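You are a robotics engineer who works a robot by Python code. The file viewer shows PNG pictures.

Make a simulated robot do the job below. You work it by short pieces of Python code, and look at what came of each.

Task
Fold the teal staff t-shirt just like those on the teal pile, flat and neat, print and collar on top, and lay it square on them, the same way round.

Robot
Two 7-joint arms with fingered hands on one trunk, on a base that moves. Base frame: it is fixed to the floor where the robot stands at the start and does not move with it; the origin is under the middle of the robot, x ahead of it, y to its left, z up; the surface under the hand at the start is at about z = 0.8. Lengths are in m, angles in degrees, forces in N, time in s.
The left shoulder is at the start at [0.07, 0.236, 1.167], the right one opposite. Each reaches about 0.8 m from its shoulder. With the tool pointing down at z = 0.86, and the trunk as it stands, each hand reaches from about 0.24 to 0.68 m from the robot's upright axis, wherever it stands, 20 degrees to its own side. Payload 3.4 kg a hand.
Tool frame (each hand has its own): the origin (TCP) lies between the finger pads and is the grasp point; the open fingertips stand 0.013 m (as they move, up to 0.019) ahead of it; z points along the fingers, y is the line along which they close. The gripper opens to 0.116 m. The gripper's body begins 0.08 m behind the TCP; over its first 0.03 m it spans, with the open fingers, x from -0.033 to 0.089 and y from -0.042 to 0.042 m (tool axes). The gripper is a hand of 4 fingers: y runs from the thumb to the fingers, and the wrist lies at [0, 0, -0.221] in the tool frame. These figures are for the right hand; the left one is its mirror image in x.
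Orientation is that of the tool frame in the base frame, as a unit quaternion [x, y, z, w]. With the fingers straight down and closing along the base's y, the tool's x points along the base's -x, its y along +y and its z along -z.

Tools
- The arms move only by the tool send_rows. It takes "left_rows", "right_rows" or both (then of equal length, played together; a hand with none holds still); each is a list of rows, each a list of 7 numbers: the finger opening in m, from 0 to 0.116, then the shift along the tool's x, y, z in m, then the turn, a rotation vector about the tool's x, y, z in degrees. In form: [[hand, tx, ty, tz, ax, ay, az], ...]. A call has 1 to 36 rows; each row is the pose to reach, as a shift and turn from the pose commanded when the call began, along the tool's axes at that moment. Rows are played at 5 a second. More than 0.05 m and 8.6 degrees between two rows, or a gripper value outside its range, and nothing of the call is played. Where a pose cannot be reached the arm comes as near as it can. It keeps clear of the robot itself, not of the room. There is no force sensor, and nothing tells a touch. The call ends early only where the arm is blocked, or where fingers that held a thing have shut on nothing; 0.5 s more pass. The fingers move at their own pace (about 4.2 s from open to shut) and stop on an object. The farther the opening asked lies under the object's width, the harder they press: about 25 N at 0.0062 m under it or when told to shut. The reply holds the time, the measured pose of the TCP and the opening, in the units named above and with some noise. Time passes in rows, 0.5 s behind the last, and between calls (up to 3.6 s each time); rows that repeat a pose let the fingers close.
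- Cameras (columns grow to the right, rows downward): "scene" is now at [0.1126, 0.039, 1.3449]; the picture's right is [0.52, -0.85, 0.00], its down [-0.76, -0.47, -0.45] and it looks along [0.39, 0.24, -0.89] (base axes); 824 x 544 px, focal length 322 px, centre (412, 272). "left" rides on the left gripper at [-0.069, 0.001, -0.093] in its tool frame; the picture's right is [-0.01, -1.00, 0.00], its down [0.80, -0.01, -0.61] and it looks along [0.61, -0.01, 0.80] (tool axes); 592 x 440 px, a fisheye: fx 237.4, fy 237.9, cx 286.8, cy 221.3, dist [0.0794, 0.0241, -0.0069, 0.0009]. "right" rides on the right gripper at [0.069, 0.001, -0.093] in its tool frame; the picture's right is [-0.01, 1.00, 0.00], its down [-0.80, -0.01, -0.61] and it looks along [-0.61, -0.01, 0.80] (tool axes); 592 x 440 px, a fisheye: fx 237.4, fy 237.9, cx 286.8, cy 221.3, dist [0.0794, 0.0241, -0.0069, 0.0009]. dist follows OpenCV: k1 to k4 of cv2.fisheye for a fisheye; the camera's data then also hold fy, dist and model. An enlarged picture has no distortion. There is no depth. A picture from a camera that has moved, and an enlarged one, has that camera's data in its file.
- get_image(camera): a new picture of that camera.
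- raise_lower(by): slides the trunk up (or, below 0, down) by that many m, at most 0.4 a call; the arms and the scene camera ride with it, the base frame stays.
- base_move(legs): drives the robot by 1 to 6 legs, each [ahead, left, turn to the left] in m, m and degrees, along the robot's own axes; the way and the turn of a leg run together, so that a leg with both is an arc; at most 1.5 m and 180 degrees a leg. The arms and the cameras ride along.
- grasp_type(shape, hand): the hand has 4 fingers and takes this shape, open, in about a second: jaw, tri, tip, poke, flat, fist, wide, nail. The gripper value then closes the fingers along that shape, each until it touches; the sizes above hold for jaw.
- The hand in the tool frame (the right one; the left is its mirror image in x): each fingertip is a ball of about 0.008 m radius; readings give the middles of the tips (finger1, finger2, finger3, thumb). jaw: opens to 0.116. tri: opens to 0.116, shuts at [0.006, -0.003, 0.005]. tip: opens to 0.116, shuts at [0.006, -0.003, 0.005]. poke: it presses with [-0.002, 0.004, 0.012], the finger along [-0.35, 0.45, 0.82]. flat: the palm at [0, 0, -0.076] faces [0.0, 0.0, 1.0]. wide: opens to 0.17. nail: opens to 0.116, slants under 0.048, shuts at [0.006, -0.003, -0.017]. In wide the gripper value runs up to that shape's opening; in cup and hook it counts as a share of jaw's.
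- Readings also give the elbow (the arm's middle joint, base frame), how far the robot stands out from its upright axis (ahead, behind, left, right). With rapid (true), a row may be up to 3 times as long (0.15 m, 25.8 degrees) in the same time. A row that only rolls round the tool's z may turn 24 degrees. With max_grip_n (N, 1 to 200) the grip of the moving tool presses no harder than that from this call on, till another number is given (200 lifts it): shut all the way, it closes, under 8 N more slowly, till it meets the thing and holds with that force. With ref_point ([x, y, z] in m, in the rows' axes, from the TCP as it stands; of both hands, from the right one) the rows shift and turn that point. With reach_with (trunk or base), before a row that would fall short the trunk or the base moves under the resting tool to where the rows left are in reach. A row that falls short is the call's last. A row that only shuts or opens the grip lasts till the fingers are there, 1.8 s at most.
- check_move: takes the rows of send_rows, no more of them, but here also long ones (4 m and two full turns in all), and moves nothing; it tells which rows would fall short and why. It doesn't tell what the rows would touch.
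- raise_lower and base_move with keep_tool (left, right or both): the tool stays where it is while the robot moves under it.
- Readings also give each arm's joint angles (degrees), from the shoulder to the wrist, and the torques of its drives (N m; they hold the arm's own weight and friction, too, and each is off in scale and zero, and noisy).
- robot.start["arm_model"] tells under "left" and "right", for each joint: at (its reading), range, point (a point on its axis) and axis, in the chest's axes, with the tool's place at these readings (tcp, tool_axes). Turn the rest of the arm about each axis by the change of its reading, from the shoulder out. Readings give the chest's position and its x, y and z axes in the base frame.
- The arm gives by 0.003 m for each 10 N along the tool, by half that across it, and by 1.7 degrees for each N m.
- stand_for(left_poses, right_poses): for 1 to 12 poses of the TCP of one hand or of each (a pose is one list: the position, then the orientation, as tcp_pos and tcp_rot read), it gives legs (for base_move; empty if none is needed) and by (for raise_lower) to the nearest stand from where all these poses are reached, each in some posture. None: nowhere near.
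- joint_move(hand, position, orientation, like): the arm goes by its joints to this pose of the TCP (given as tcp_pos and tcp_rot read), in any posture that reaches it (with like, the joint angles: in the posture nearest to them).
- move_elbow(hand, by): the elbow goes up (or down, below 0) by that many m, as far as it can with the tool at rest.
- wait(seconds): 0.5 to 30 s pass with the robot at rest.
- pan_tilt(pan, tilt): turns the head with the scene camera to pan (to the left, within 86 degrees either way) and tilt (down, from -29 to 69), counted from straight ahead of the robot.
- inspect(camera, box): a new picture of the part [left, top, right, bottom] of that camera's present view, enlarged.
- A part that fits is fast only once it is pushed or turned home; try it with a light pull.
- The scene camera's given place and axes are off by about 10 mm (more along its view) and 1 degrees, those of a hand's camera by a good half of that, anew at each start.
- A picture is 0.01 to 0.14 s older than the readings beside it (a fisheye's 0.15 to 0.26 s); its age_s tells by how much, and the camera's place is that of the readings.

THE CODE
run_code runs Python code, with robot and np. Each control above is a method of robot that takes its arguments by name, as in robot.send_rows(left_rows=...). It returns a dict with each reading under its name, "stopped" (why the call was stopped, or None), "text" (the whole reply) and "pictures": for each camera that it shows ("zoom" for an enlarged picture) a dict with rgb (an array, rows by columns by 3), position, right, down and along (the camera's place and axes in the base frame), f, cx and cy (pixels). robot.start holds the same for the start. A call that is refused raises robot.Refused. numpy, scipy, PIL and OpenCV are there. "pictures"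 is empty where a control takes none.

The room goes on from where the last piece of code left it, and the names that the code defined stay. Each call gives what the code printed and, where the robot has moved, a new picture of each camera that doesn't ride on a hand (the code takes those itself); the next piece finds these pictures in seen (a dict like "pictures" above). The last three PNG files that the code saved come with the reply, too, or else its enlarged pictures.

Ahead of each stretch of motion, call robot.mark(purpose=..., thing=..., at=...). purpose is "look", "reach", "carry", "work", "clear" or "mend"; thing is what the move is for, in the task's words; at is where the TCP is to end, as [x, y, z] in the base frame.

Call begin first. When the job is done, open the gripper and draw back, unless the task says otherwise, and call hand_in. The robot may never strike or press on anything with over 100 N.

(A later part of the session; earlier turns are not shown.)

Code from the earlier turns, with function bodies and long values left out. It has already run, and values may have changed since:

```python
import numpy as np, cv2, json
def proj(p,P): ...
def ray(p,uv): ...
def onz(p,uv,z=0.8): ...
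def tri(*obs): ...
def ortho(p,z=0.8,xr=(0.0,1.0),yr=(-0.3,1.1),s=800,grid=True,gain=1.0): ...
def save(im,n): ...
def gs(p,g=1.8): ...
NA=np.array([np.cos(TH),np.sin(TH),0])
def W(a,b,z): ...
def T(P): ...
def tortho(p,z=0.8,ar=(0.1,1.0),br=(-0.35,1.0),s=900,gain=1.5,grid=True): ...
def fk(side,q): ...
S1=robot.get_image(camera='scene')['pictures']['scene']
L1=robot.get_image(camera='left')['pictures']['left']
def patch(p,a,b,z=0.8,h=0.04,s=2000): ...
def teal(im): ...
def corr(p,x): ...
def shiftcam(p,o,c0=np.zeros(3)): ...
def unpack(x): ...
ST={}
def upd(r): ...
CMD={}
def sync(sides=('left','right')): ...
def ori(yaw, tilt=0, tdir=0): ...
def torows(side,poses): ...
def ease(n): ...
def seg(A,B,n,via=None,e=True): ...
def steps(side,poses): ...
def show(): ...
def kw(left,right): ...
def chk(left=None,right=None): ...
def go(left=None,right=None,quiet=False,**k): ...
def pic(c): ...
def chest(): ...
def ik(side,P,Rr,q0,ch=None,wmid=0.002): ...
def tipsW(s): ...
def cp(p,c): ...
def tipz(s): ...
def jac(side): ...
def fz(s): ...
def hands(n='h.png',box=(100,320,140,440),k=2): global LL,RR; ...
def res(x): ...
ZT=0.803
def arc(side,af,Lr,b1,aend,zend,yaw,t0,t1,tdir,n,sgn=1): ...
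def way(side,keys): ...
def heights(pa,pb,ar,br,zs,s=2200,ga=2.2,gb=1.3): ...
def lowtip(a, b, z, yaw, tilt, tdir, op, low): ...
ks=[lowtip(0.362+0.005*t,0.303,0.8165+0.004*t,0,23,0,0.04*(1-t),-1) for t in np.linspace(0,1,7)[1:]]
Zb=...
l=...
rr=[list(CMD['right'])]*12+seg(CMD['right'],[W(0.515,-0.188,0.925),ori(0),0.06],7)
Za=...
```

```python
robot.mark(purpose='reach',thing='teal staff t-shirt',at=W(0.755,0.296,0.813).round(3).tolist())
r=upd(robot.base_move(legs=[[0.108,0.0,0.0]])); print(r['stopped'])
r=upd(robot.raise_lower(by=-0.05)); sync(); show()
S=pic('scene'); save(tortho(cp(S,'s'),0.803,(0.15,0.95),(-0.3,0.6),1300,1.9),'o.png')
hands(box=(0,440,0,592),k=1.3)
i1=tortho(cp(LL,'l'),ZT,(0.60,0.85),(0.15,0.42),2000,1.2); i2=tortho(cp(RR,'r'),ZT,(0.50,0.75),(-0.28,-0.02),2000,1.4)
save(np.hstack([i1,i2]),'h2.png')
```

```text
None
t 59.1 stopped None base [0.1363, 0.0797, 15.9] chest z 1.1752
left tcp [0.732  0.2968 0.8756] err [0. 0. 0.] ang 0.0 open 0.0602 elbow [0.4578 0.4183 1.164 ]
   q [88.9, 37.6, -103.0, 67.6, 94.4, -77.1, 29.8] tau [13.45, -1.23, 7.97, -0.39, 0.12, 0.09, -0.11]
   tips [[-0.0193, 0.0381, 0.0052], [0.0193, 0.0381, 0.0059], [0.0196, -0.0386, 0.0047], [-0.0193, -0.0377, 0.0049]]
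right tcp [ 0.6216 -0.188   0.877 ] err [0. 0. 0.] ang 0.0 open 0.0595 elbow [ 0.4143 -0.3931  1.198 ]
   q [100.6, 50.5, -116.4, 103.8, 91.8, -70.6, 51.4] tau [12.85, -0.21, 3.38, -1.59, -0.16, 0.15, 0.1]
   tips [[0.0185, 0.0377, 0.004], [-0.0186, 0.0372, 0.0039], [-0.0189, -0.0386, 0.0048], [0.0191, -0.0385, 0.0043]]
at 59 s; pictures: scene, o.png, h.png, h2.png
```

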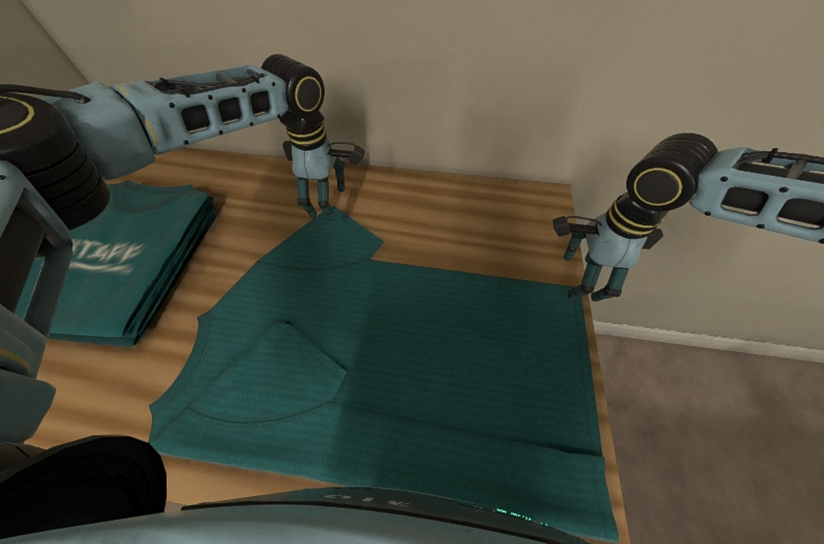

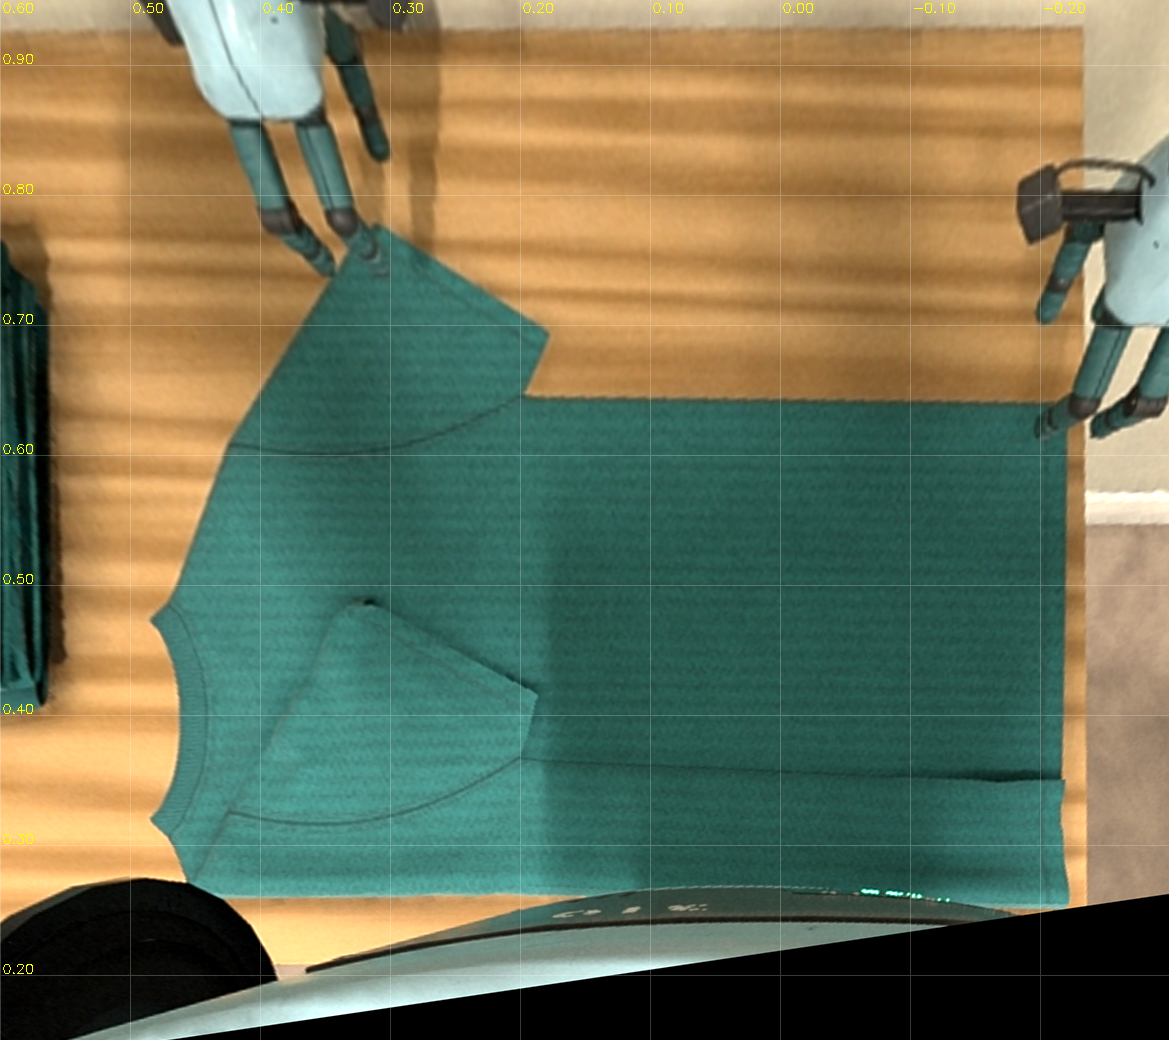

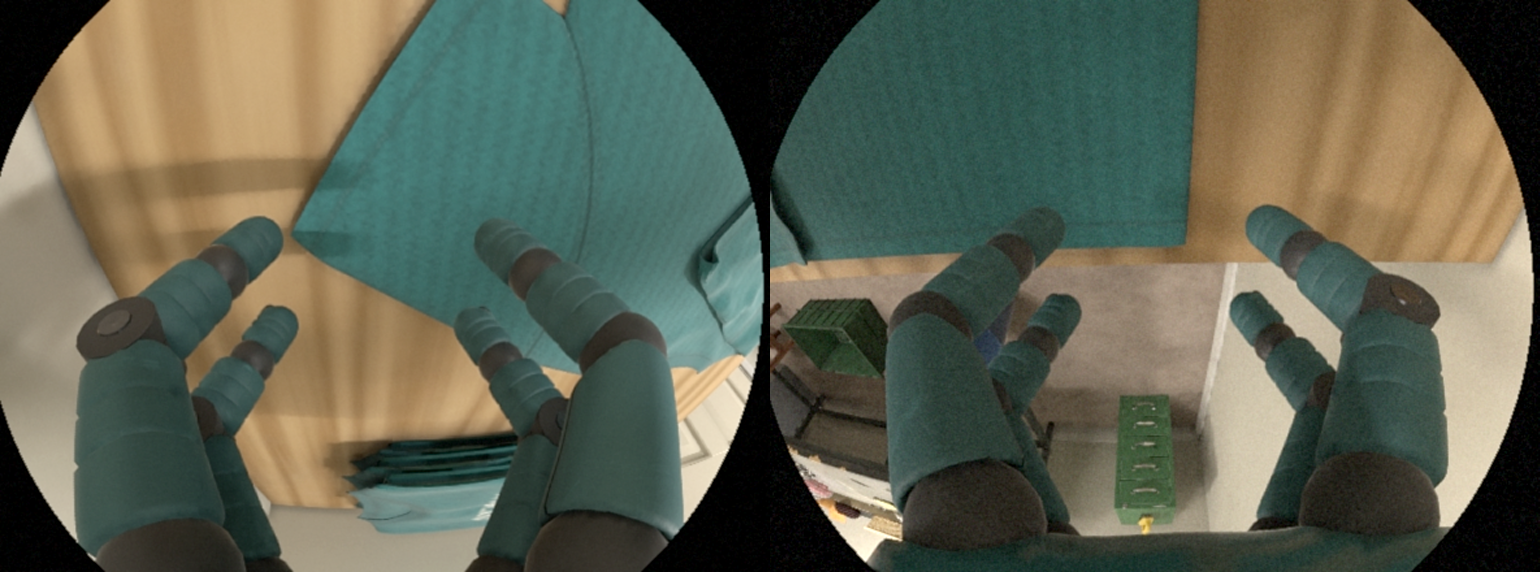

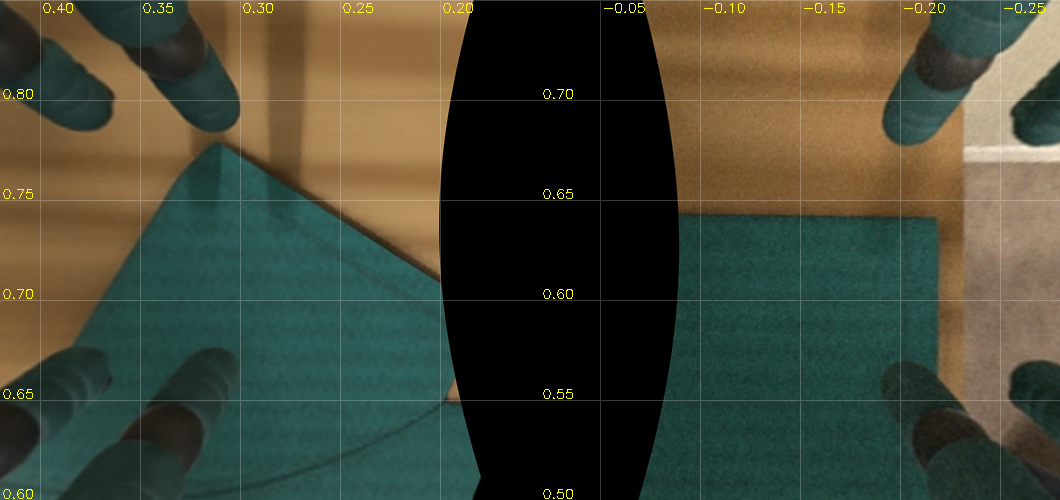

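```python
Lp=[W(0.757,0.305,0.8125),ori(0),0.05]; Rp=[W(0.631,-0.187,0.8125),ori(0),0.05]
l=way('left',[([W(0.757,0.305,0.822),ori(0),0.05],4),(Lp,3)]); rr=way('right',[([W(0.631,-0.187,0.822),ori(0),0.05],4),(Rp,3)])
if 'every row' in chk(l,rr):
    go(l,rr)
    e=[ST[s+'_tcp_pos'][2]-0.8125 for s in('left','right')]; print(e)
    if min(e)>0.0008:
        n=12
        l=[[Lp[0]-0.024*NA*(i+1)/n,Lp[1],0.05*(1-(i+1)/n)] for i in range(n)]; l+=[l[-1]]
        rr=[[Rp[0]-0.024*NA*(i+1)/n,Rp[1],0.05*(1-(i+1)/n)] for i in range(n)]; rr+=[rr[-1]]
        go(l,rr,max_grip_n=14)
hands(box=(40,340,120,460))
```

```text
every row is in reach
left fingertips at the last pose, as now bent (base frame): [[0.682, 0.497, 0.807], [0.672, 0.533, 0.807], [0.599, 0.512, 0.807], [0.609, 0.476, 0.807]]
right fingertips at the last pose, as now bent (base frame): [[0.689, 0.026, 0.808], [0.699, -0.011, 0.808], [0.627, -0.032, 0.807], [0.617, 0.005, 0.808]]
t 60.8 stopped None base [0.1363, 0.0797, 15.9] chest z 1.1756
left tcp [0.7568 0.3048 0.8151] err [-0.2 -0.2  2.6] ang 0.3 open 0.0493 elbow [0.4732 0.3784 1.127 ]
   q [80.4, 28.2, -101.5, 48.2, 94.3, -72.5, 20.4] tau [11.44, -1.07, 5.26, 0.44, 0.44, 0.01, -0.04]
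   tips [[-0.0192, 0.0324, 0.005], [0.0192, 0.033, 0.005], [0.0195, -0.0317, 0.0037], [-0.0195, -0.033, 0.0035]]
right tcp [ 0.6312 -0.1874  0.815 ] err [ 0.2 -0.4  2.5] ang 0.2 open 0.0496 elbow [ 0.4308 -0.376   1.17  ]
   q [92.1, 45.8, -117.3, 95.9, 88.4, -64.3, 50.0] tau [10.47, 0.29, 2.0, -1.38, -0.13, 0.15, 0.14]
   tips [[0.0186, 0.033, 0.0057], [-0.0193, 0.0331, 0.0056], [-0.0192, -0.0324, 0.0036], [0.0189, -0.0334, 0.0048]]
[0.0026000000000000467, 0.0024999999999999467]
t 63.9 stopped None base [0.1363, 0.0797, 15.9] chest z 1.1773
left tcp [0.7336 0.3042 0.8133] err [ 0.6 -0.8  0.8] ang 0.2 open 0.0125 elbow [0.4608 0.407  1.133 ]
   q [80.9, 34.7, -102.3, 60.6, 91.9, -71.1, 26.6] tau [11.86, -0.38, 5.47, 0.91, 0.36, -0.22, -0.02]
   tips [[-0.0198, 0.0065, 0.0014], [0.0188, 0.0094, 0.0028], [0.0197, -0.0085, 0.0027], [-0.0184, -0.0081, 0.0027]]
right tcp [ 0.6075 -0.1873  0.8136] err [ 0.5 -0.3  1.1] ang 0.3 open 0.0115 elbow [ 0.4201 -0.3875  1.174 ]
   q [93.0, 48.8, -119.0, 102.3, 85.5, -63.4, 54.1] tau [10.46, 0.21, 1.89, -0.69, 0.25, -0.11, 0.1]
   tips [[0.0193, 0.0066, 0.0024], [-0.0194, 0.008, 0.0033], [-0.0189, -0.008, 0.0022], [0.0188, -0.0088, 0.0017]]
at 64 s; pictures: scene, h.png
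```

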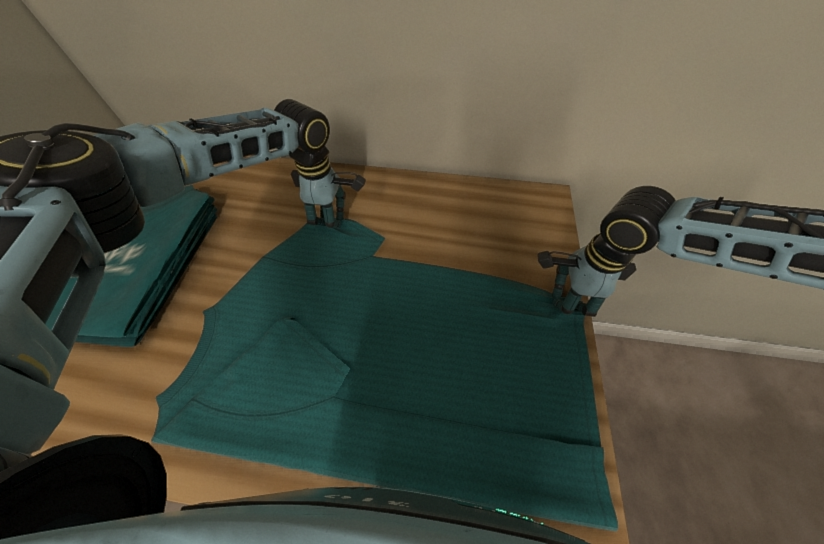

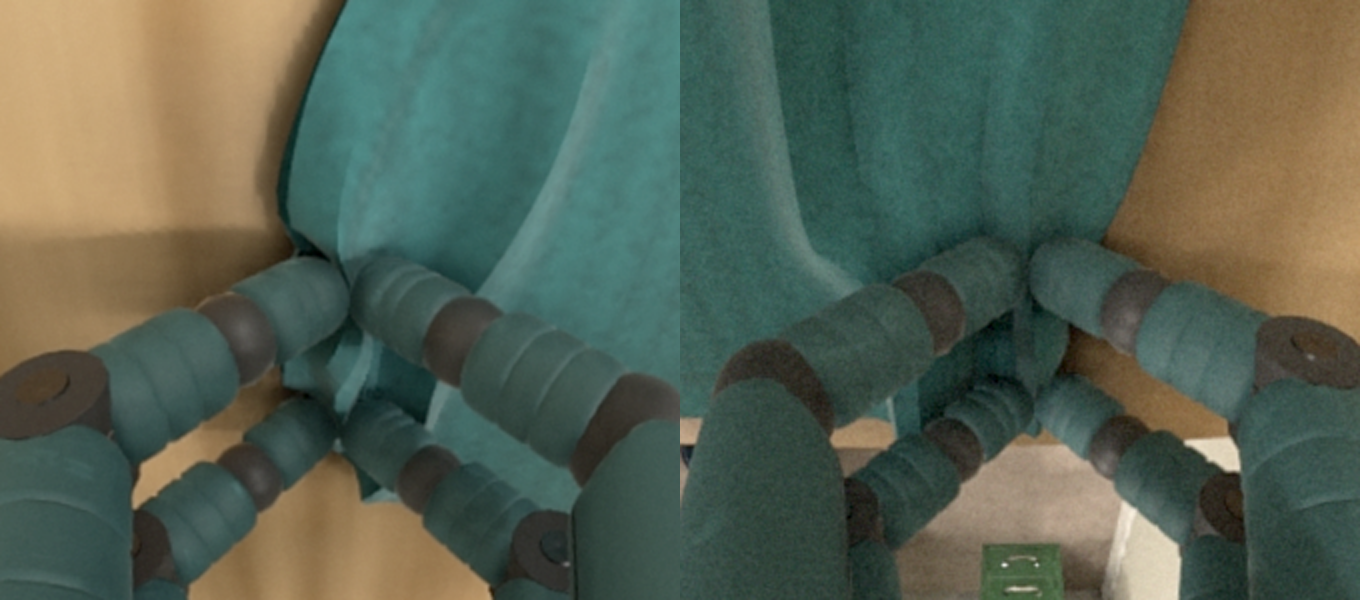

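```python
robot.mark(purpose='work',thing='teal staff t-shirt',at=W(0.358,0.305,0.83).round(3).tolist())
l=arc('left',0.548,0.19,0.306,0.360,0.830,0,0,25,0,22,sgn=-1); rr=arc('right',0.543,0.072,-0.188,0.474,0.827,0,0,30,0,22,sgn=-1)
print(np.array([T(p[0]) for p in l])[::3]); print(np.array([T(p[0]) for p in rr])[::3])
if 'every row' in chk(l[:10],rr[:10]):
    go(l[:10],rr[:10])
    S=pic('scene'); save(tortho(cp(S,'s'),0.804,(0.15,0.85),(-0.3,0.6),1300,1.9),'o.png')
    hands(box=(0,440,0,592),k=1.3)
```

```text
[[0.7318 0.305  0.8254]
 [0.7123 0.3051 0.8791]
 [0.6623 0.3053 0.9361]
 [0.5877 0.3054 0.9837]
 [0.4947 0.3056 0.9793]
 [0.4238 0.3058 0.9309]
 [0.3772 0.3059 0.8764]
 [0.36   0.306  0.83  ]]
[[ 0.6063 -0.187   0.8165]
 [ 0.5992 -0.1871  0.8331]
 [ 0.5833 -0.1873  0.8515]
 [ 0.5595 -0.1874  0.8683]
 [ 0.5284 -0.1876  0.8705]
 [ 0.5025 -0.1878  0.857 ]
 [ 0.4841 -0.1879  0.841 ]
 [ 0.474  -0.188   0.827 ]]
every row is in reach
left fingertips at the last pose, as now bent (base frame): [[0.49, 0.441, 0.984], [0.481, 0.478, 0.983], [0.465, 0.473, 0.98], [0.475, 0.438, 0.98]]
right fingertips at the last pose, as now bent (base frame): [[0.59, -0.003, 0.867], [0.603, -0.039, 0.867], [0.588, -0.043, 0.864], [0.576, -0.007, 0.863]]
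t 67.0 stopped None base [0.1363, 0.0797, 15.9] chest z 1.1755
left tcp [0.5869 0.305  0.9835] err [-0.8 -0.4 -0.2] ang 0.3 open 0.0122 elbow [0.3329 0.5257 1.198 ]
   q [104.0, 72.1, -100.0, 124.4, 86.5, -83.6, 52.5] tau [8.08, -2.43, 8.69, -0.44, -0.04, 0.11, -0.1]
   tips [[-0.0198, 0.0065, 0.0014], [0.0188, 0.0084, 0.0028], [0.0197, -0.0085, 0.0027], [-0.0184, -0.0081, 0.0027]]
right tcp [ 0.5595 -0.1877  0.8682] err [ 0.  -0.2 -0.1] ang 0.4 open 0.0099 elbow [ 0.3617 -0.434   1.191 ]
   q [102.6, 64.2, -122.5, 129.4, 67.5, -65.3, 70.2] tau [9.33, -0.75, 2.84, -1.13, -0.3, 0.17, 0.09]
   tips [[0.0192, 0.0072, 0.0018], [-0.0194, 0.008, 0.0033], [-0.0194, -0.0068, 0.0029], [0.0188, -0.0088, 0.0017]]
at 67 s; pictures: scene, o.png, h.png
```

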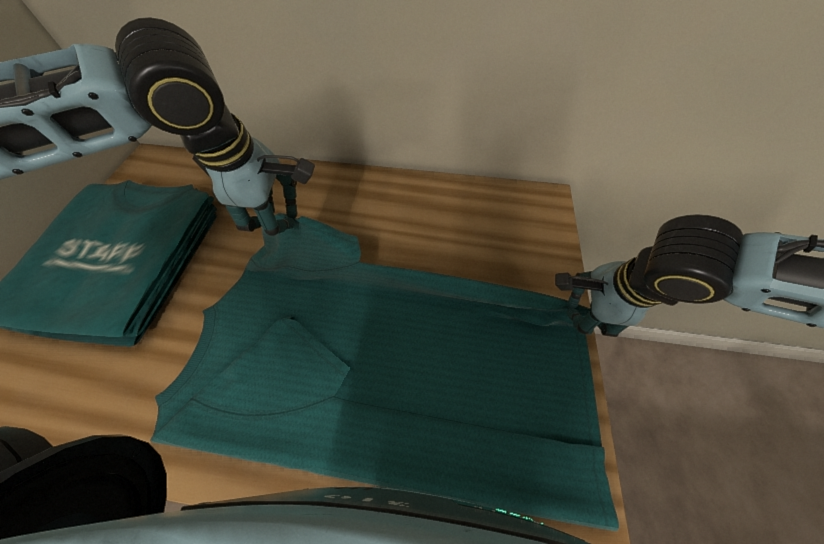

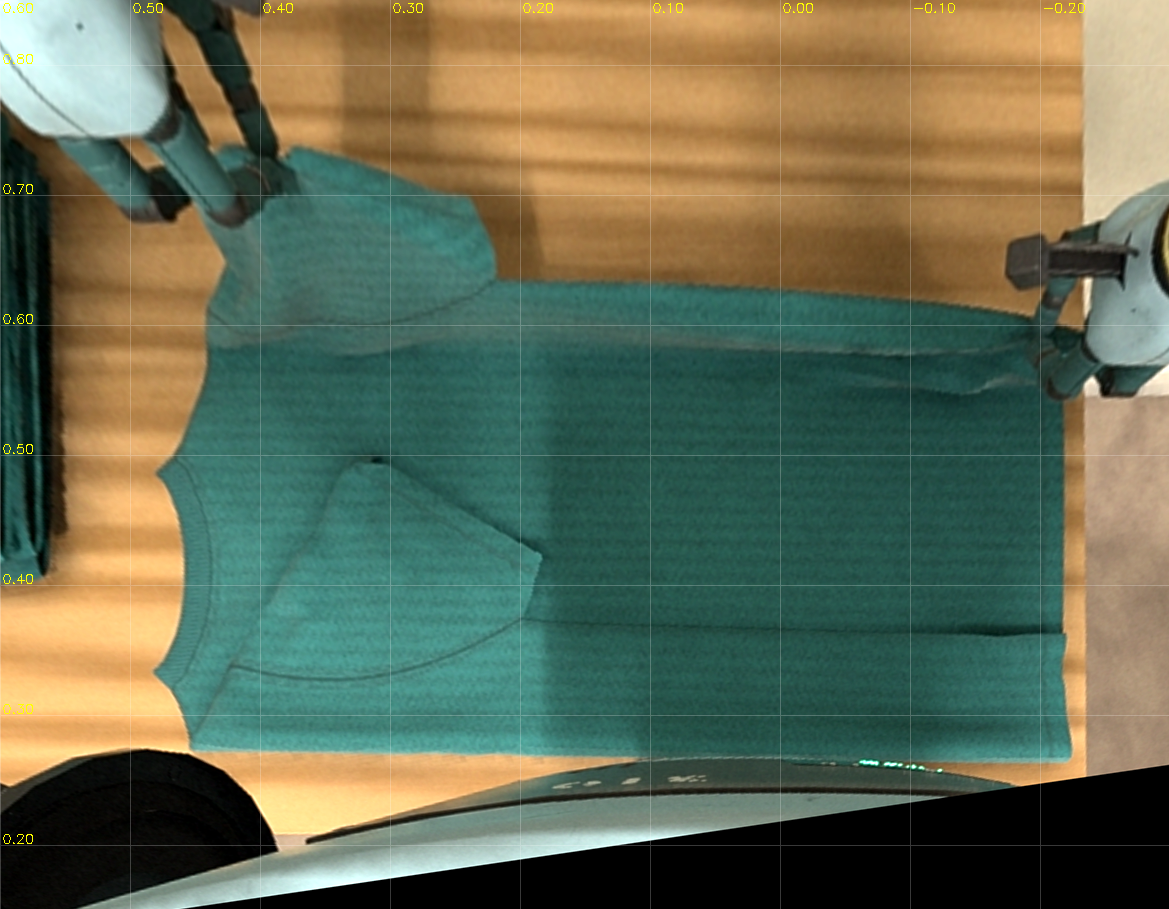

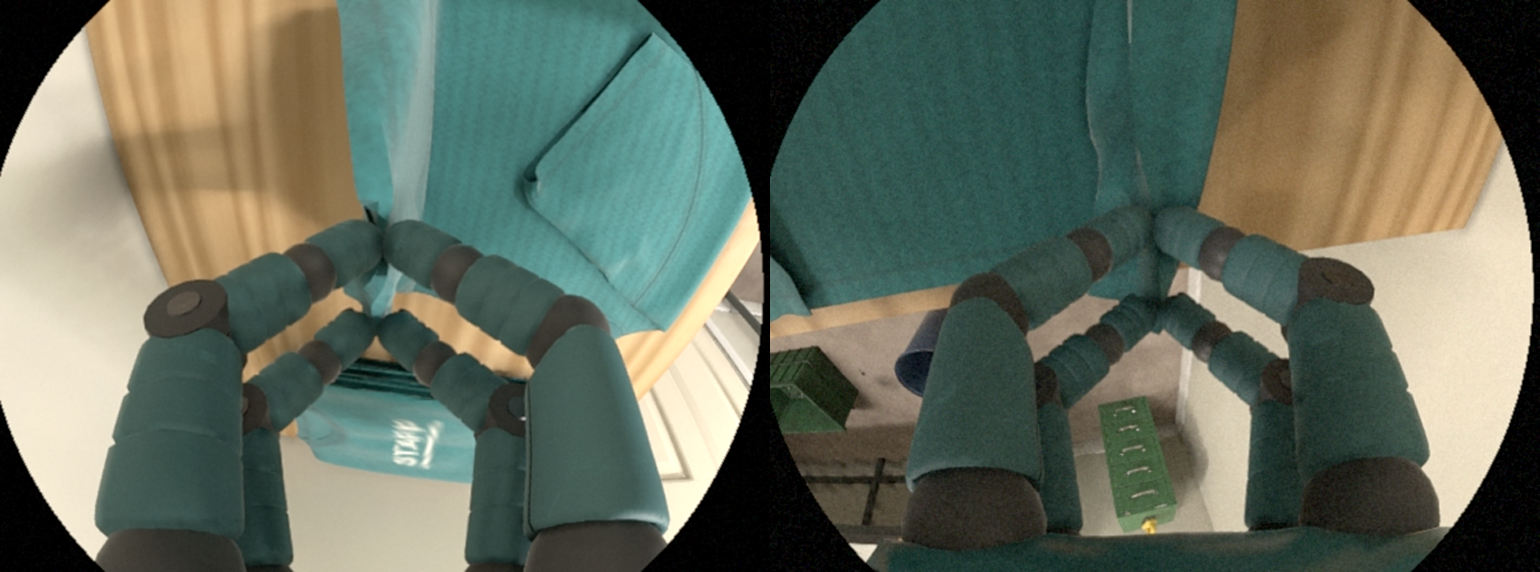

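```python
r=upd(robot.base_move(legs=[[-0.165,0.0,0.0]],keep_tool='both')); show()
def shifted(ps,da): return [[p+NA*da*min(1,(i+1)/4),Rr,o] for i,(p,Rr,o) in enumerate(ps)]
if not r['stopped']:
    for s in('left','right'):
        d=np.array(ST[s+'_tcp_pos'])-CMD[s][0]
        if np.linalg.norm(d)>0.003: sync([s])
    l2=shifted(l[10:],0.005); r2=shifted(rr[10:],0.003)
    if 'every row' in chk(l2,r2):
        go(l2,r2)
S=pic('scene'); save(tortho(cp(S,'s'),0.806,(0.15,0.75),(-0.3,0.6),1400,1.9),'o.png'); hands(box=(0,440,0,592),k=1.3)
```

```text
t 71.3 stopped None base [-0.0192, 0.0348, 16.2] chest z 1.1772
left tcp [0.5888 0.305  0.9834] err [ 1.1 -0.4 -0.3] ang 0.2 open 0.0122 elbow [0.2735 0.4472 1.203 ]
   q [97.8, 44.7, -97.2, 78.3, 89.5, -80.3, 33.9] tau [13.42, -1.02, 9.12, 0.15, -0.11, 0.19, -0.02]
   tips [[-0.0198, 0.0065, 0.0014], [0.0188, 0.0084, 0.0028], [0.0197, -0.0085, 0.0027], [-0.0184, -0.0081, 0.0027]]
right tcp [ 0.5615 -0.1862  0.867 ] err [ 2.   1.3 -1.3] ang 0.1 open 0.0099 elbow [ 0.278  -0.3605  1.185 ]
   q [95.0, 42.2, -113.5, 87.1, 84.5, -60.6, 47.6] tau [15.56, 1.08, 3.48, -1.82, -0.35, 0.23, 0.17]
   tips [[0.0188, 0.0057, 0.0023], [-0.0194, 0.008, 0.0033], [-0.0194, -0.0068, 0.0029], [0.0188, -0.0088, 0.0017]]
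every row is in reach
left fingertips at the last pose, as now bent (base frame): [[0.277, 0.38, 0.832], [0.268, 0.417, 0.831], [0.254, 0.413, 0.825], [0.263, 0.378, 0.824]]
right fingertips at the last pose, as now bent (base frame): [[0.512, -0.025, 0.827], [0.525, -0.061, 0.827], [0.512, -0.064, 0.82], [0.5, -0.028, 0.82]]
t 75.2 stopped None base [-0.0191, 0.0349, 16.2] chest z 1.177
left tcp [0.3661 0.3065 0.8298] err [ 1.1  0.5 -0.2] ang 0.3 open 0.0102 elbow [0.1203 0.5431 1.151 ]
   q [75.8, 82.1, -111.0, 138.8, 35.5, -59.9, 73.7] tau [5.15, -0.09, 6.57, 2.98, -0.32, 0.23, -0.08]
   tips [[-0.0194, 0.0076, 0.0024], [0.0192, 0.0091, 0.0035], [0.0195, -0.0084, 0.0035], [-0.0184, -0.0081, 0.0027]]
right tcp [ 0.4784 -0.1866  0.8259] err [ 1.4  1.4 -1.1] ang 0.5 open 0.0083 elbow [ 0.2246 -0.4147  1.164 ]
   q [90.5, 57.8, -121.3, 118.2, 41.0, -53.8, 82.2] tau [11.29, 0.39, 3.08, -0.44, -0.48, 0.13, 0.13]
   tips [[0.0191, 0.0069, 0.002], [-0.0193, 0.0089, 0.0029], [-0.0194, -0.0068, 0.0029], [0.0195, -0.0079, 0.0038]]
at 75 s; pictures: scene, o.png, h.png
```

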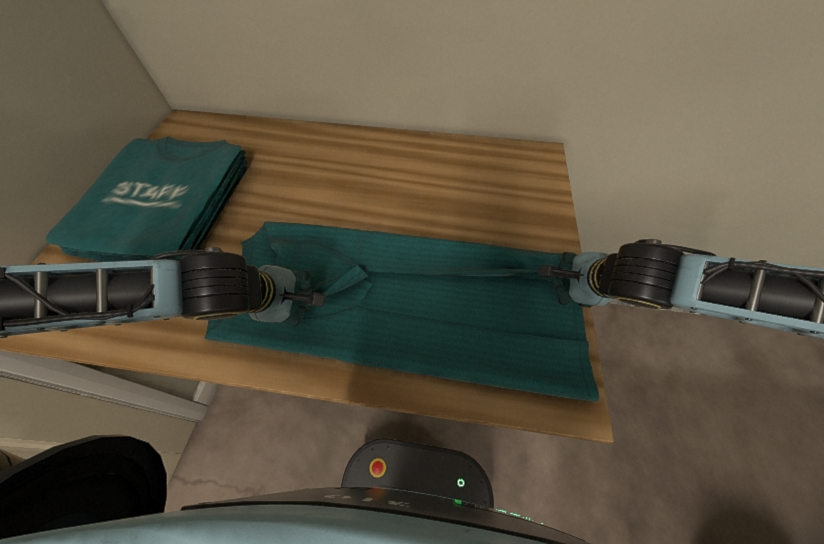

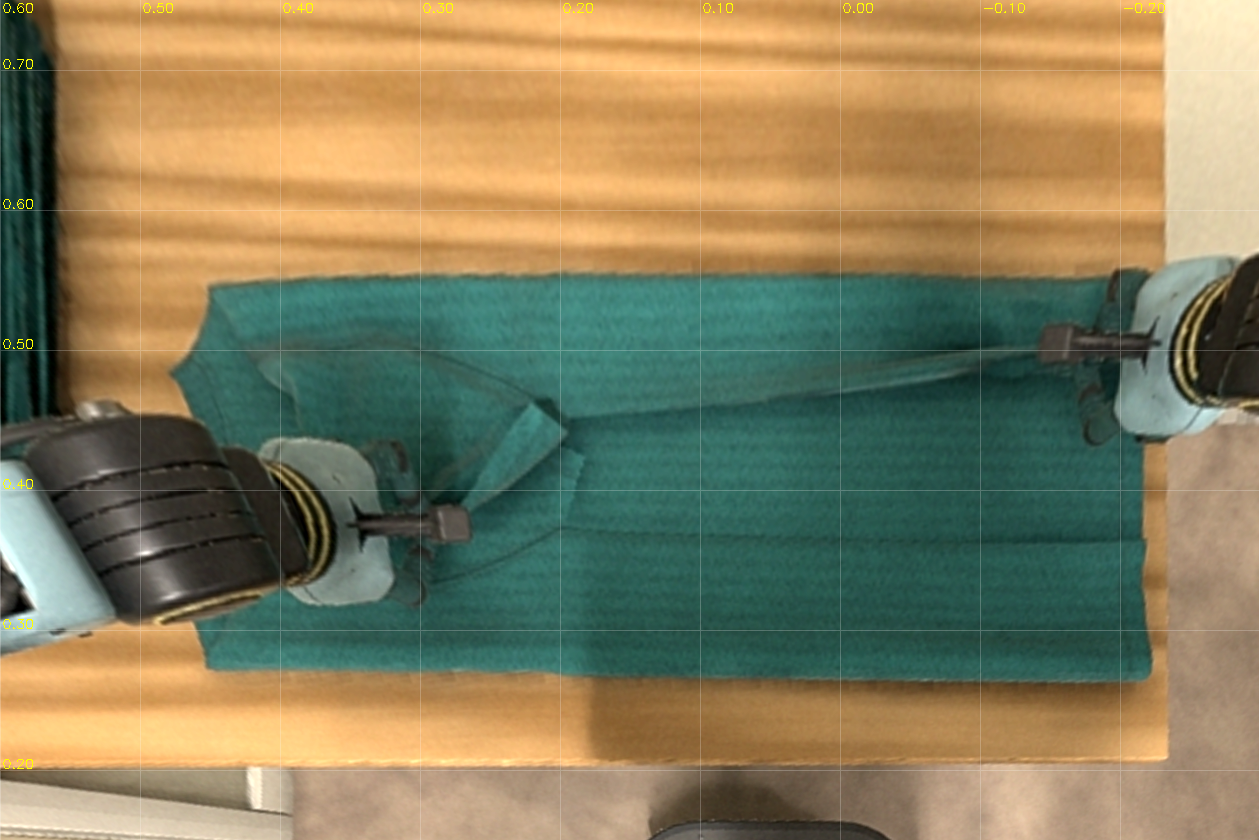

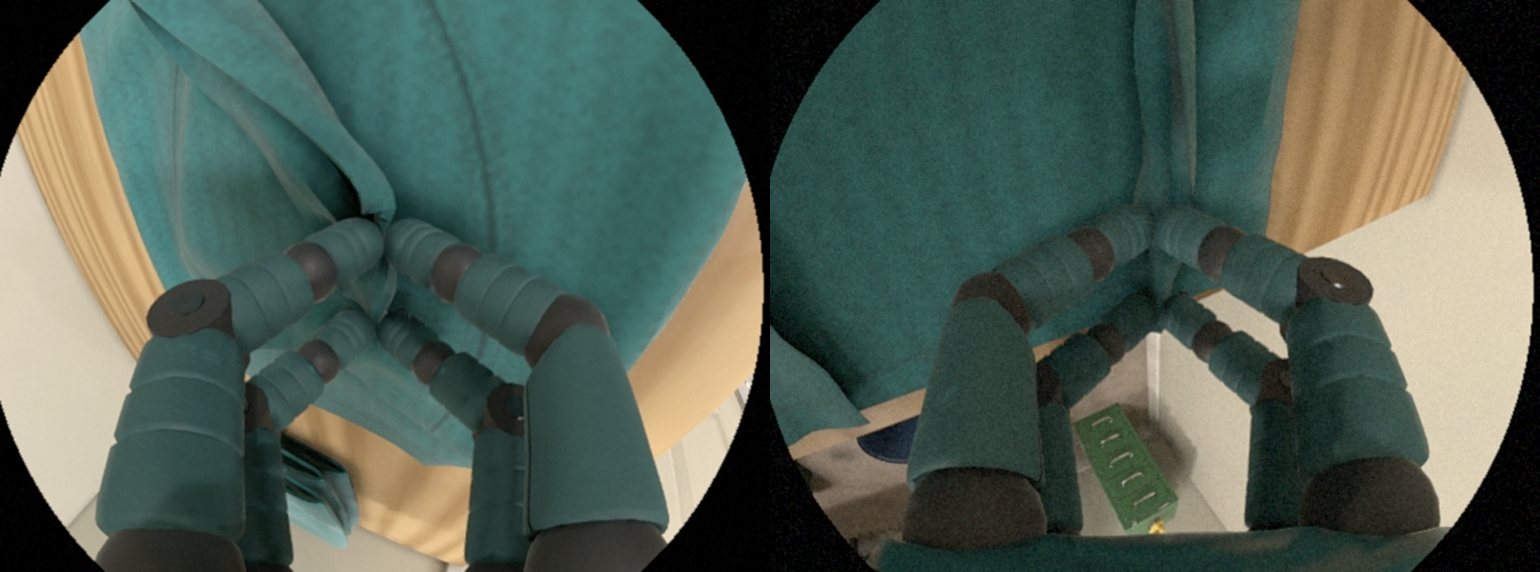

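```python
l=way('left',[([W(0.350,0.309,0.828),ori(0,21,0),0.0],4)]); rr=way('right',[([W(0.469,-0.190,0.826),ori(0,30,0),0.0],4)])
if 'every row' in chk(l,rr):
    go(l,rr)
S=pic('scene'); save(tortho(cp(S,'s'),0.808,(0.2,0.65),(-0.3,0.6),1400,2.1),'o.png'); hands(box=(0,440,0,592),k=1.3)
Za=robot.inspect(camera='scene',box=[230,200,430,350])['pictures']['zoom']; save(gs(Za,2.5),'z1.png')
```

```text
every row is in reach
left fingertips at the last pose, as now bent (base frame): [[0.262, 0.379, 0.828], [0.254, 0.416, 0.828], [0.239, 0.412, 0.822], [0.248, 0.376, 0.823]]
right fingertips at the last pose, as now bent (base frame): [[0.506, -0.029, 0.827], [0.519, -0.065, 0.827], [0.505, -0.069, 0.819], [0.494, -0.032, 0.818]]
t 76.7 stopped None base [-0.0191, 0.0349, 16.2] chest z 1.177
left tcp [0.3509 0.3093 0.8279] err [ 0.9  0.3 -0.1] ang 0.2 open 0.0102 elbow [0.1164 0.5442 1.153 ]
   q [76.1, 83.0, -110.5, 139.4, 40.3, -61.6, 70.8] tau [5.72, 0.04, 6.57, 3.07, -0.24, -0.06, -0.09]
   tips [[-0.0189, 0.0058, 0.0015], [0.0192, 0.0091, 0.0035], [0.0195, -0.0084, 0.0035], [-0.0184, -0.0081, 0.0027]]
right tcp [ 0.4706 -0.1881  0.8247] err [ 1.6  1.9 -1.3] ang 0.5 open 0.0083 elbow [ 0.2194 -0.4184  1.163 ]
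   q [90.2, 58.9, -121.5, 119.7, 39.7, -54.2, 82.9] tau [10.58, 0.91, 2.94, -0.42, -0.49, 0.12, 0.12]
   tips [[0.0191, 0.0069, 0.002], [-0.0193, 0.0089, 0.0029], [-0.0194, -0.0068, 0.0029], [0.0195, -0.0079, 0.0038]]
at 78 s; pictures: scene, o.png, h.png, z1.png
```

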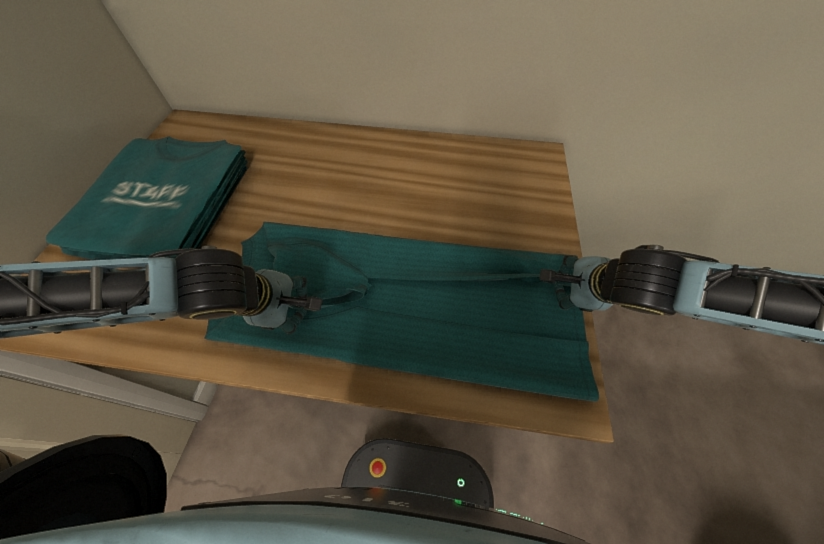

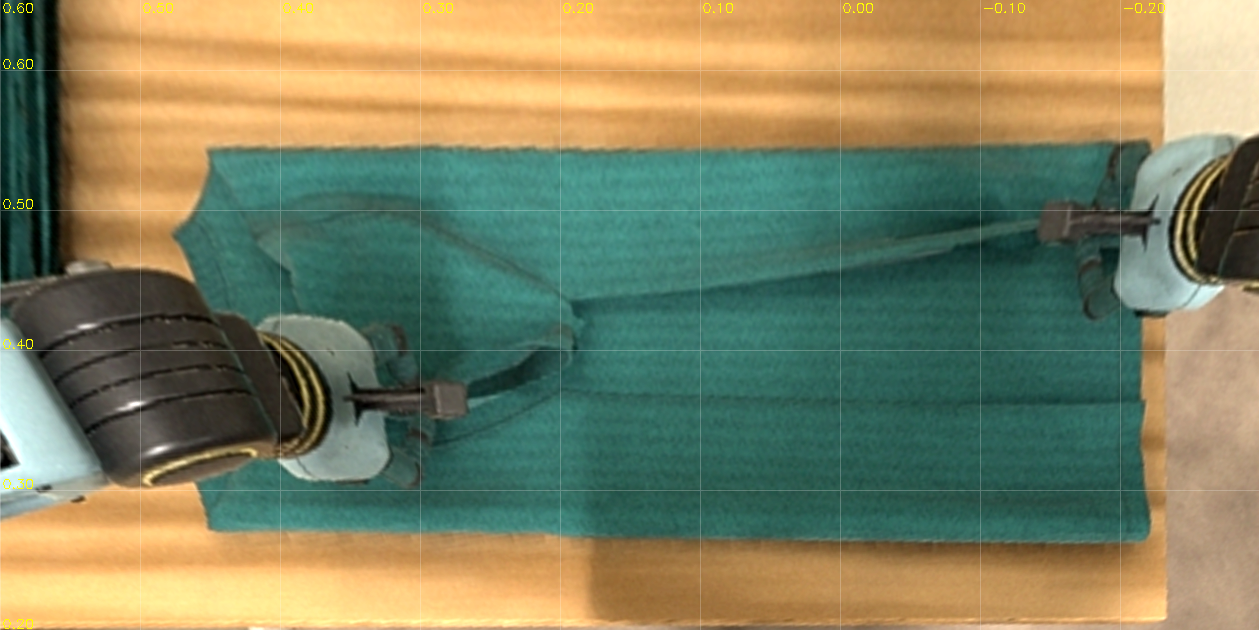

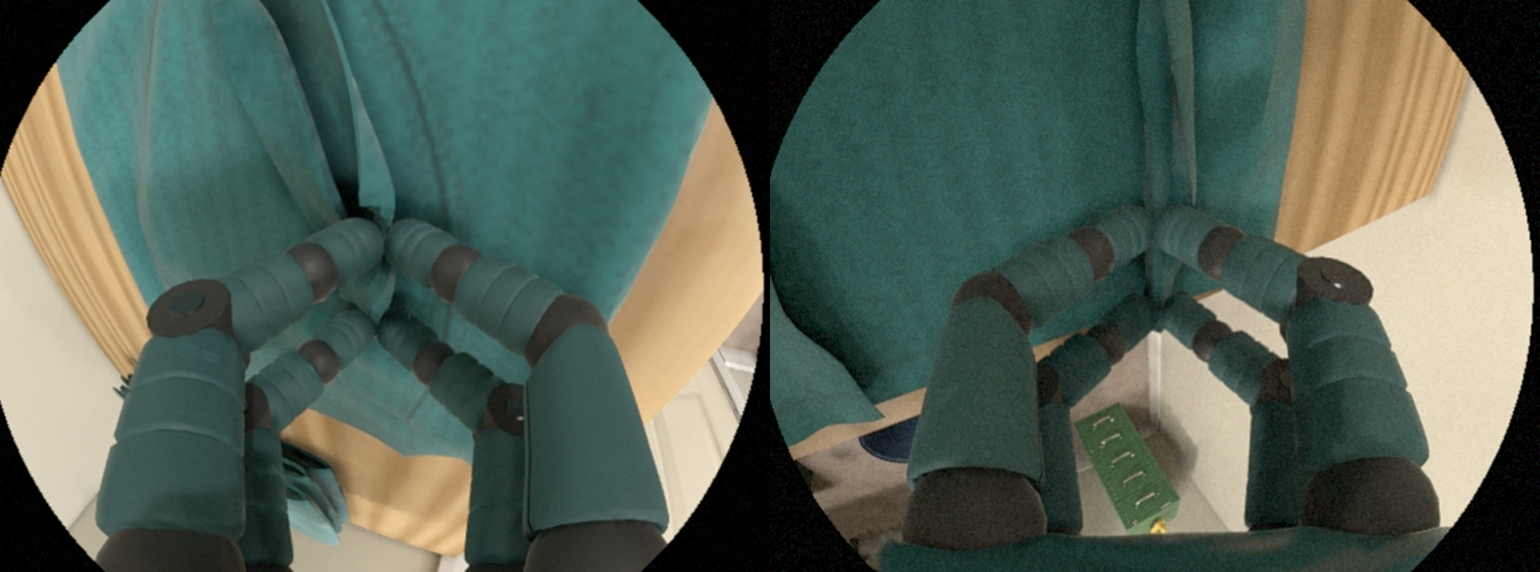

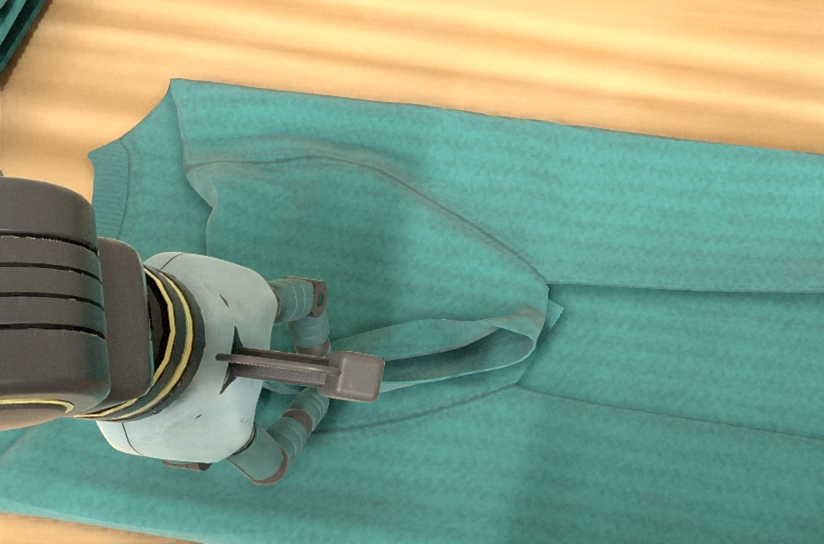

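```python
robot.mark(purpose='clear',thing='teal staff t-shirt',at=W(0.33,0.25,0.92).round(3).tolist())
l=way('left',[([W(0.341,0.309,0.830),ori(0,14,0),0.028],5),([W(0.290,0.309,0.831),ori(0,-10,0),0.03],7),([W(0.280,0.305,0.865),ori(0,-15,0),0.04],2),([W(0.33,0.20,0.925),ori(-35,-6,0),0.05],6)])
rr=way('right',[([W(0.459,-0.190,0.828),ori(0,24,0),0.028],5),([W(0.405,-0.190,0.824),ori(0,0,0),0.03],7),([W(0.395,-0.190,0.86),ori(0,0,0),0.04],2),([W(0.48,-0.12,0.925),ori(40,0,0),0.05],6)])
print(steps('left',l),steps('right',rr))
if 'every row' in chk(l,rr):
    go(l,rr)
    S=pic('scene'); save(tortho(cp(S,'s'),0.808,(0.2,0.65),(-0.3,0.6),1400,2.1),'o.png'); hands(box=(0,440,0,592),k=1.3)
    Za=robot.inspect(camera='scene',box=[190,200,430,370])['pictures']['zoom']; save(gs(Za,2.5),'z1.png')
print('bin',T(onz(L1,(530,160),0.3)),T(onz(L1,(505,145),0.0)),T(onz(S1,(760,520),0.3)),T(onz(S1,(675,525),0.0)))
```

```text
(np.float64(0.021810420547170743), np.float64(6.017253829982409)) (np.float64(0.02131118642090739), np.float64(6.666666666666681))
every row is in reach
left fingertips at the last pose, as now bent (base frame): [[0.261, 0.265, 0.923], [0.276, 0.3, 0.92], [0.26, 0.306, 0.921], [0.247, 0.271, 0.924]]
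right fingertips at the last pose, as now bent (base frame): [[0.484, 0.038, 0.922], [0.516, 0.018, 0.921], [0.507, 0.005, 0.921], [0.475, 0.025, 0.921]]
t 82.6 stopped None base [-0.0191, 0.0349, 16.2] chest z 1.1771
left tcp [0.3308 0.2004 0.9246] err [ 0.8  0.4 -0.4] ang 0.3 open 0.049 elbow [0.2428 0.4812 1.187 ]
   q [94.7, 54.3, -101.2, 128.7, 93.3, -84.4, 38.7] tau [9.55, -1.03, 8.34, 1.05, 0.26, 0.06, -0.12]
   tips [[-0.0186, 0.0327, 0.005], [0.0187, 0.0327, 0.005], [0.0191, -0.0326, 0.0044], [-0.0174, -0.0318, 0.004]]
right tcp [ 0.4816 -0.1184  0.9237] err [ 1.6  1.6 -1.3] ang 0.2 open 0.0499 elbow [ 0.2866 -0.3453  1.212 ]
   q [101.1, 38.4, -109.4, 96.1, 97.5, -76.9, 15.3] tau [14.88, 1.14, 3.47, -1.72, -0.15, 0.1, 0.15]
   tips [[0.0187, 0.0334, 0.0057], [-0.0183, 0.0325, 0.0042], [-0.0186, -0.0334, 0.0047], [0.0188, -0.033, 0.0038]]
bin [-0.0058 -0.8406  0.3   ] [-0.0295 -0.9501  0.    ] [ 0.0188 -0.8647  0.3   ] [-0.0283 -0.8391  0.    ]
at 83 s; pictures: scene, o.png, h.png, z1.png
```

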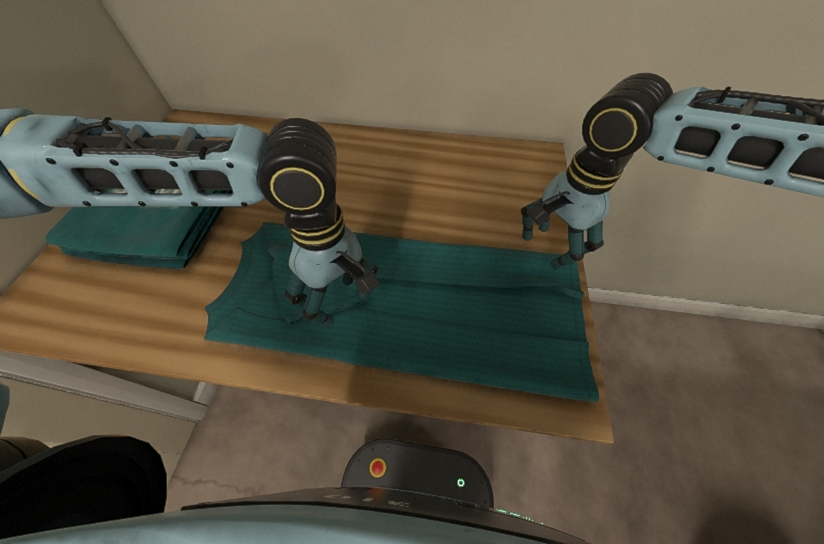

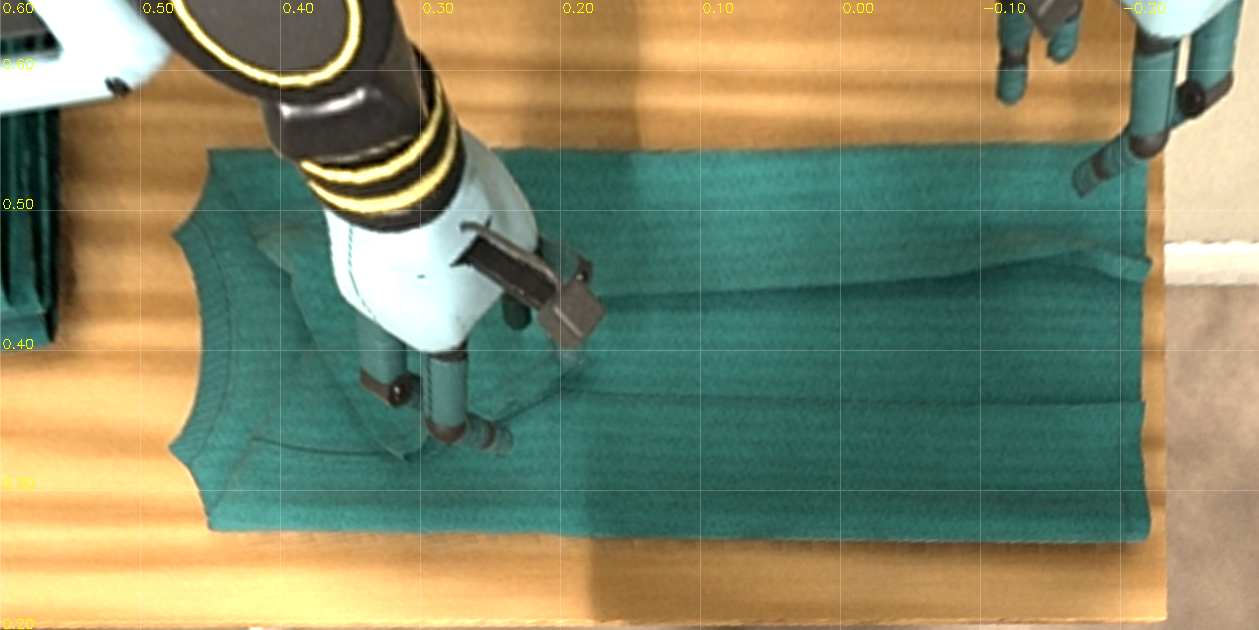

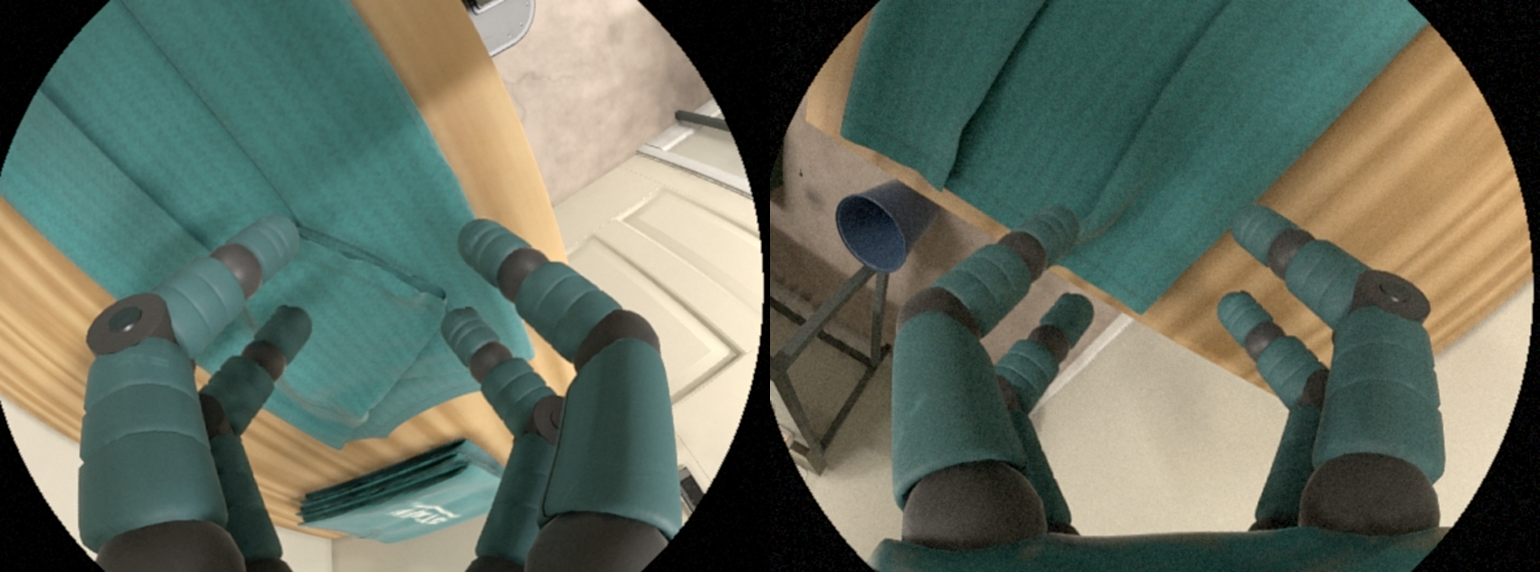

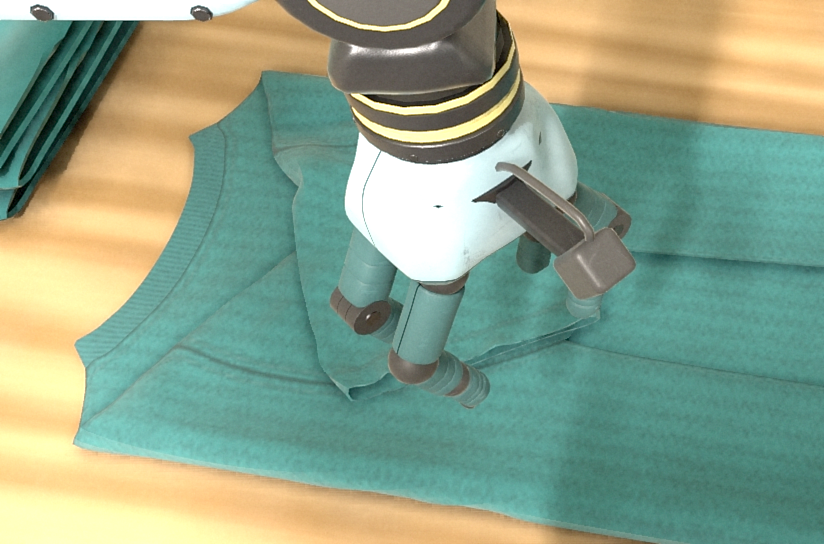

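```python
robot.mark(purpose='reach',thing='hem of the teal staff t-shirt',at=W(0.312,-0.236,0.807).round(3).tolist())
r=upd(robot.base_move(legs=[[0.0,-0.225,0.0]])); sync(); print(r['stopped'])
def uptip(side,a,b,z,tilt,op):
    yaw=-90 if side=='left' else 90
    return lowtip(a,b,z,yaw,tilt,90,op,-1 if side=='left' else 1)
Lp=uptip('left',0.312,-0.195,0.85,40,0.07); Rp=uptip('right',0.503,-0.195,0.85,40,0.07)
l=seg(CMD['left'],Lp,13,via=W(0.315,-0.22,0.93)); rr=seg(CMD['right'],Rp,13,via=W(0.50,-0.27,0.88))
print(steps('left',l),steps('right',rr))
if not r['stopped'] and 'every row' in chk(l,rr):
    go(l,rr)
S=pic('scene'); save(tortho(cp(S,'s'),0.805,(0.15,0.65),(-0.35,0.6),1300,2.1),'o.png'); hands(box=(0,440,0,592),k=1.3)
i1=tortho(cp(LL,'l'),0.803,(0.2,0.6),(-0.28,-0.05),2000,1.3); i2=tortho(cp(RR,'r'),0.803,(0.2,0.6),(-0.28,-0.05),2000,1.6)
save(np.hstack([i1,i2]),'h2.png')
```

```text
None
(np.float64(0.02644641603459885), np.float64(6.403152678928035)) (np.float64(0.014924000404696935), np.float64(6.207789288029044))
left hand would fall short: row 13 (row 13: the arm would meet the robot's body; short by 0.008 m and 3.0 degrees; the last pose is in reach with the trunk moved by -0.05 m; with reach_with the robot looks for a place from which the rows are in reach)
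left fingertips at the last pose, as now bent (base frame): [[0.352, -0.161, 0.8], [0.389, -0.149, 0.801], [0.375, -0.102, 0.844], [0.339, -0.113, 0.843]]
right fingertips at the last pose, as now bent (base frame): [[0.521, -0.059, 0.843], [0.558, -0.049, 0.844], [0.572, -0.097, 0.801], [0.536, -0.108, 0.801]]
at 85 s; pictures: scene, o.png, h.png, h2.png
```

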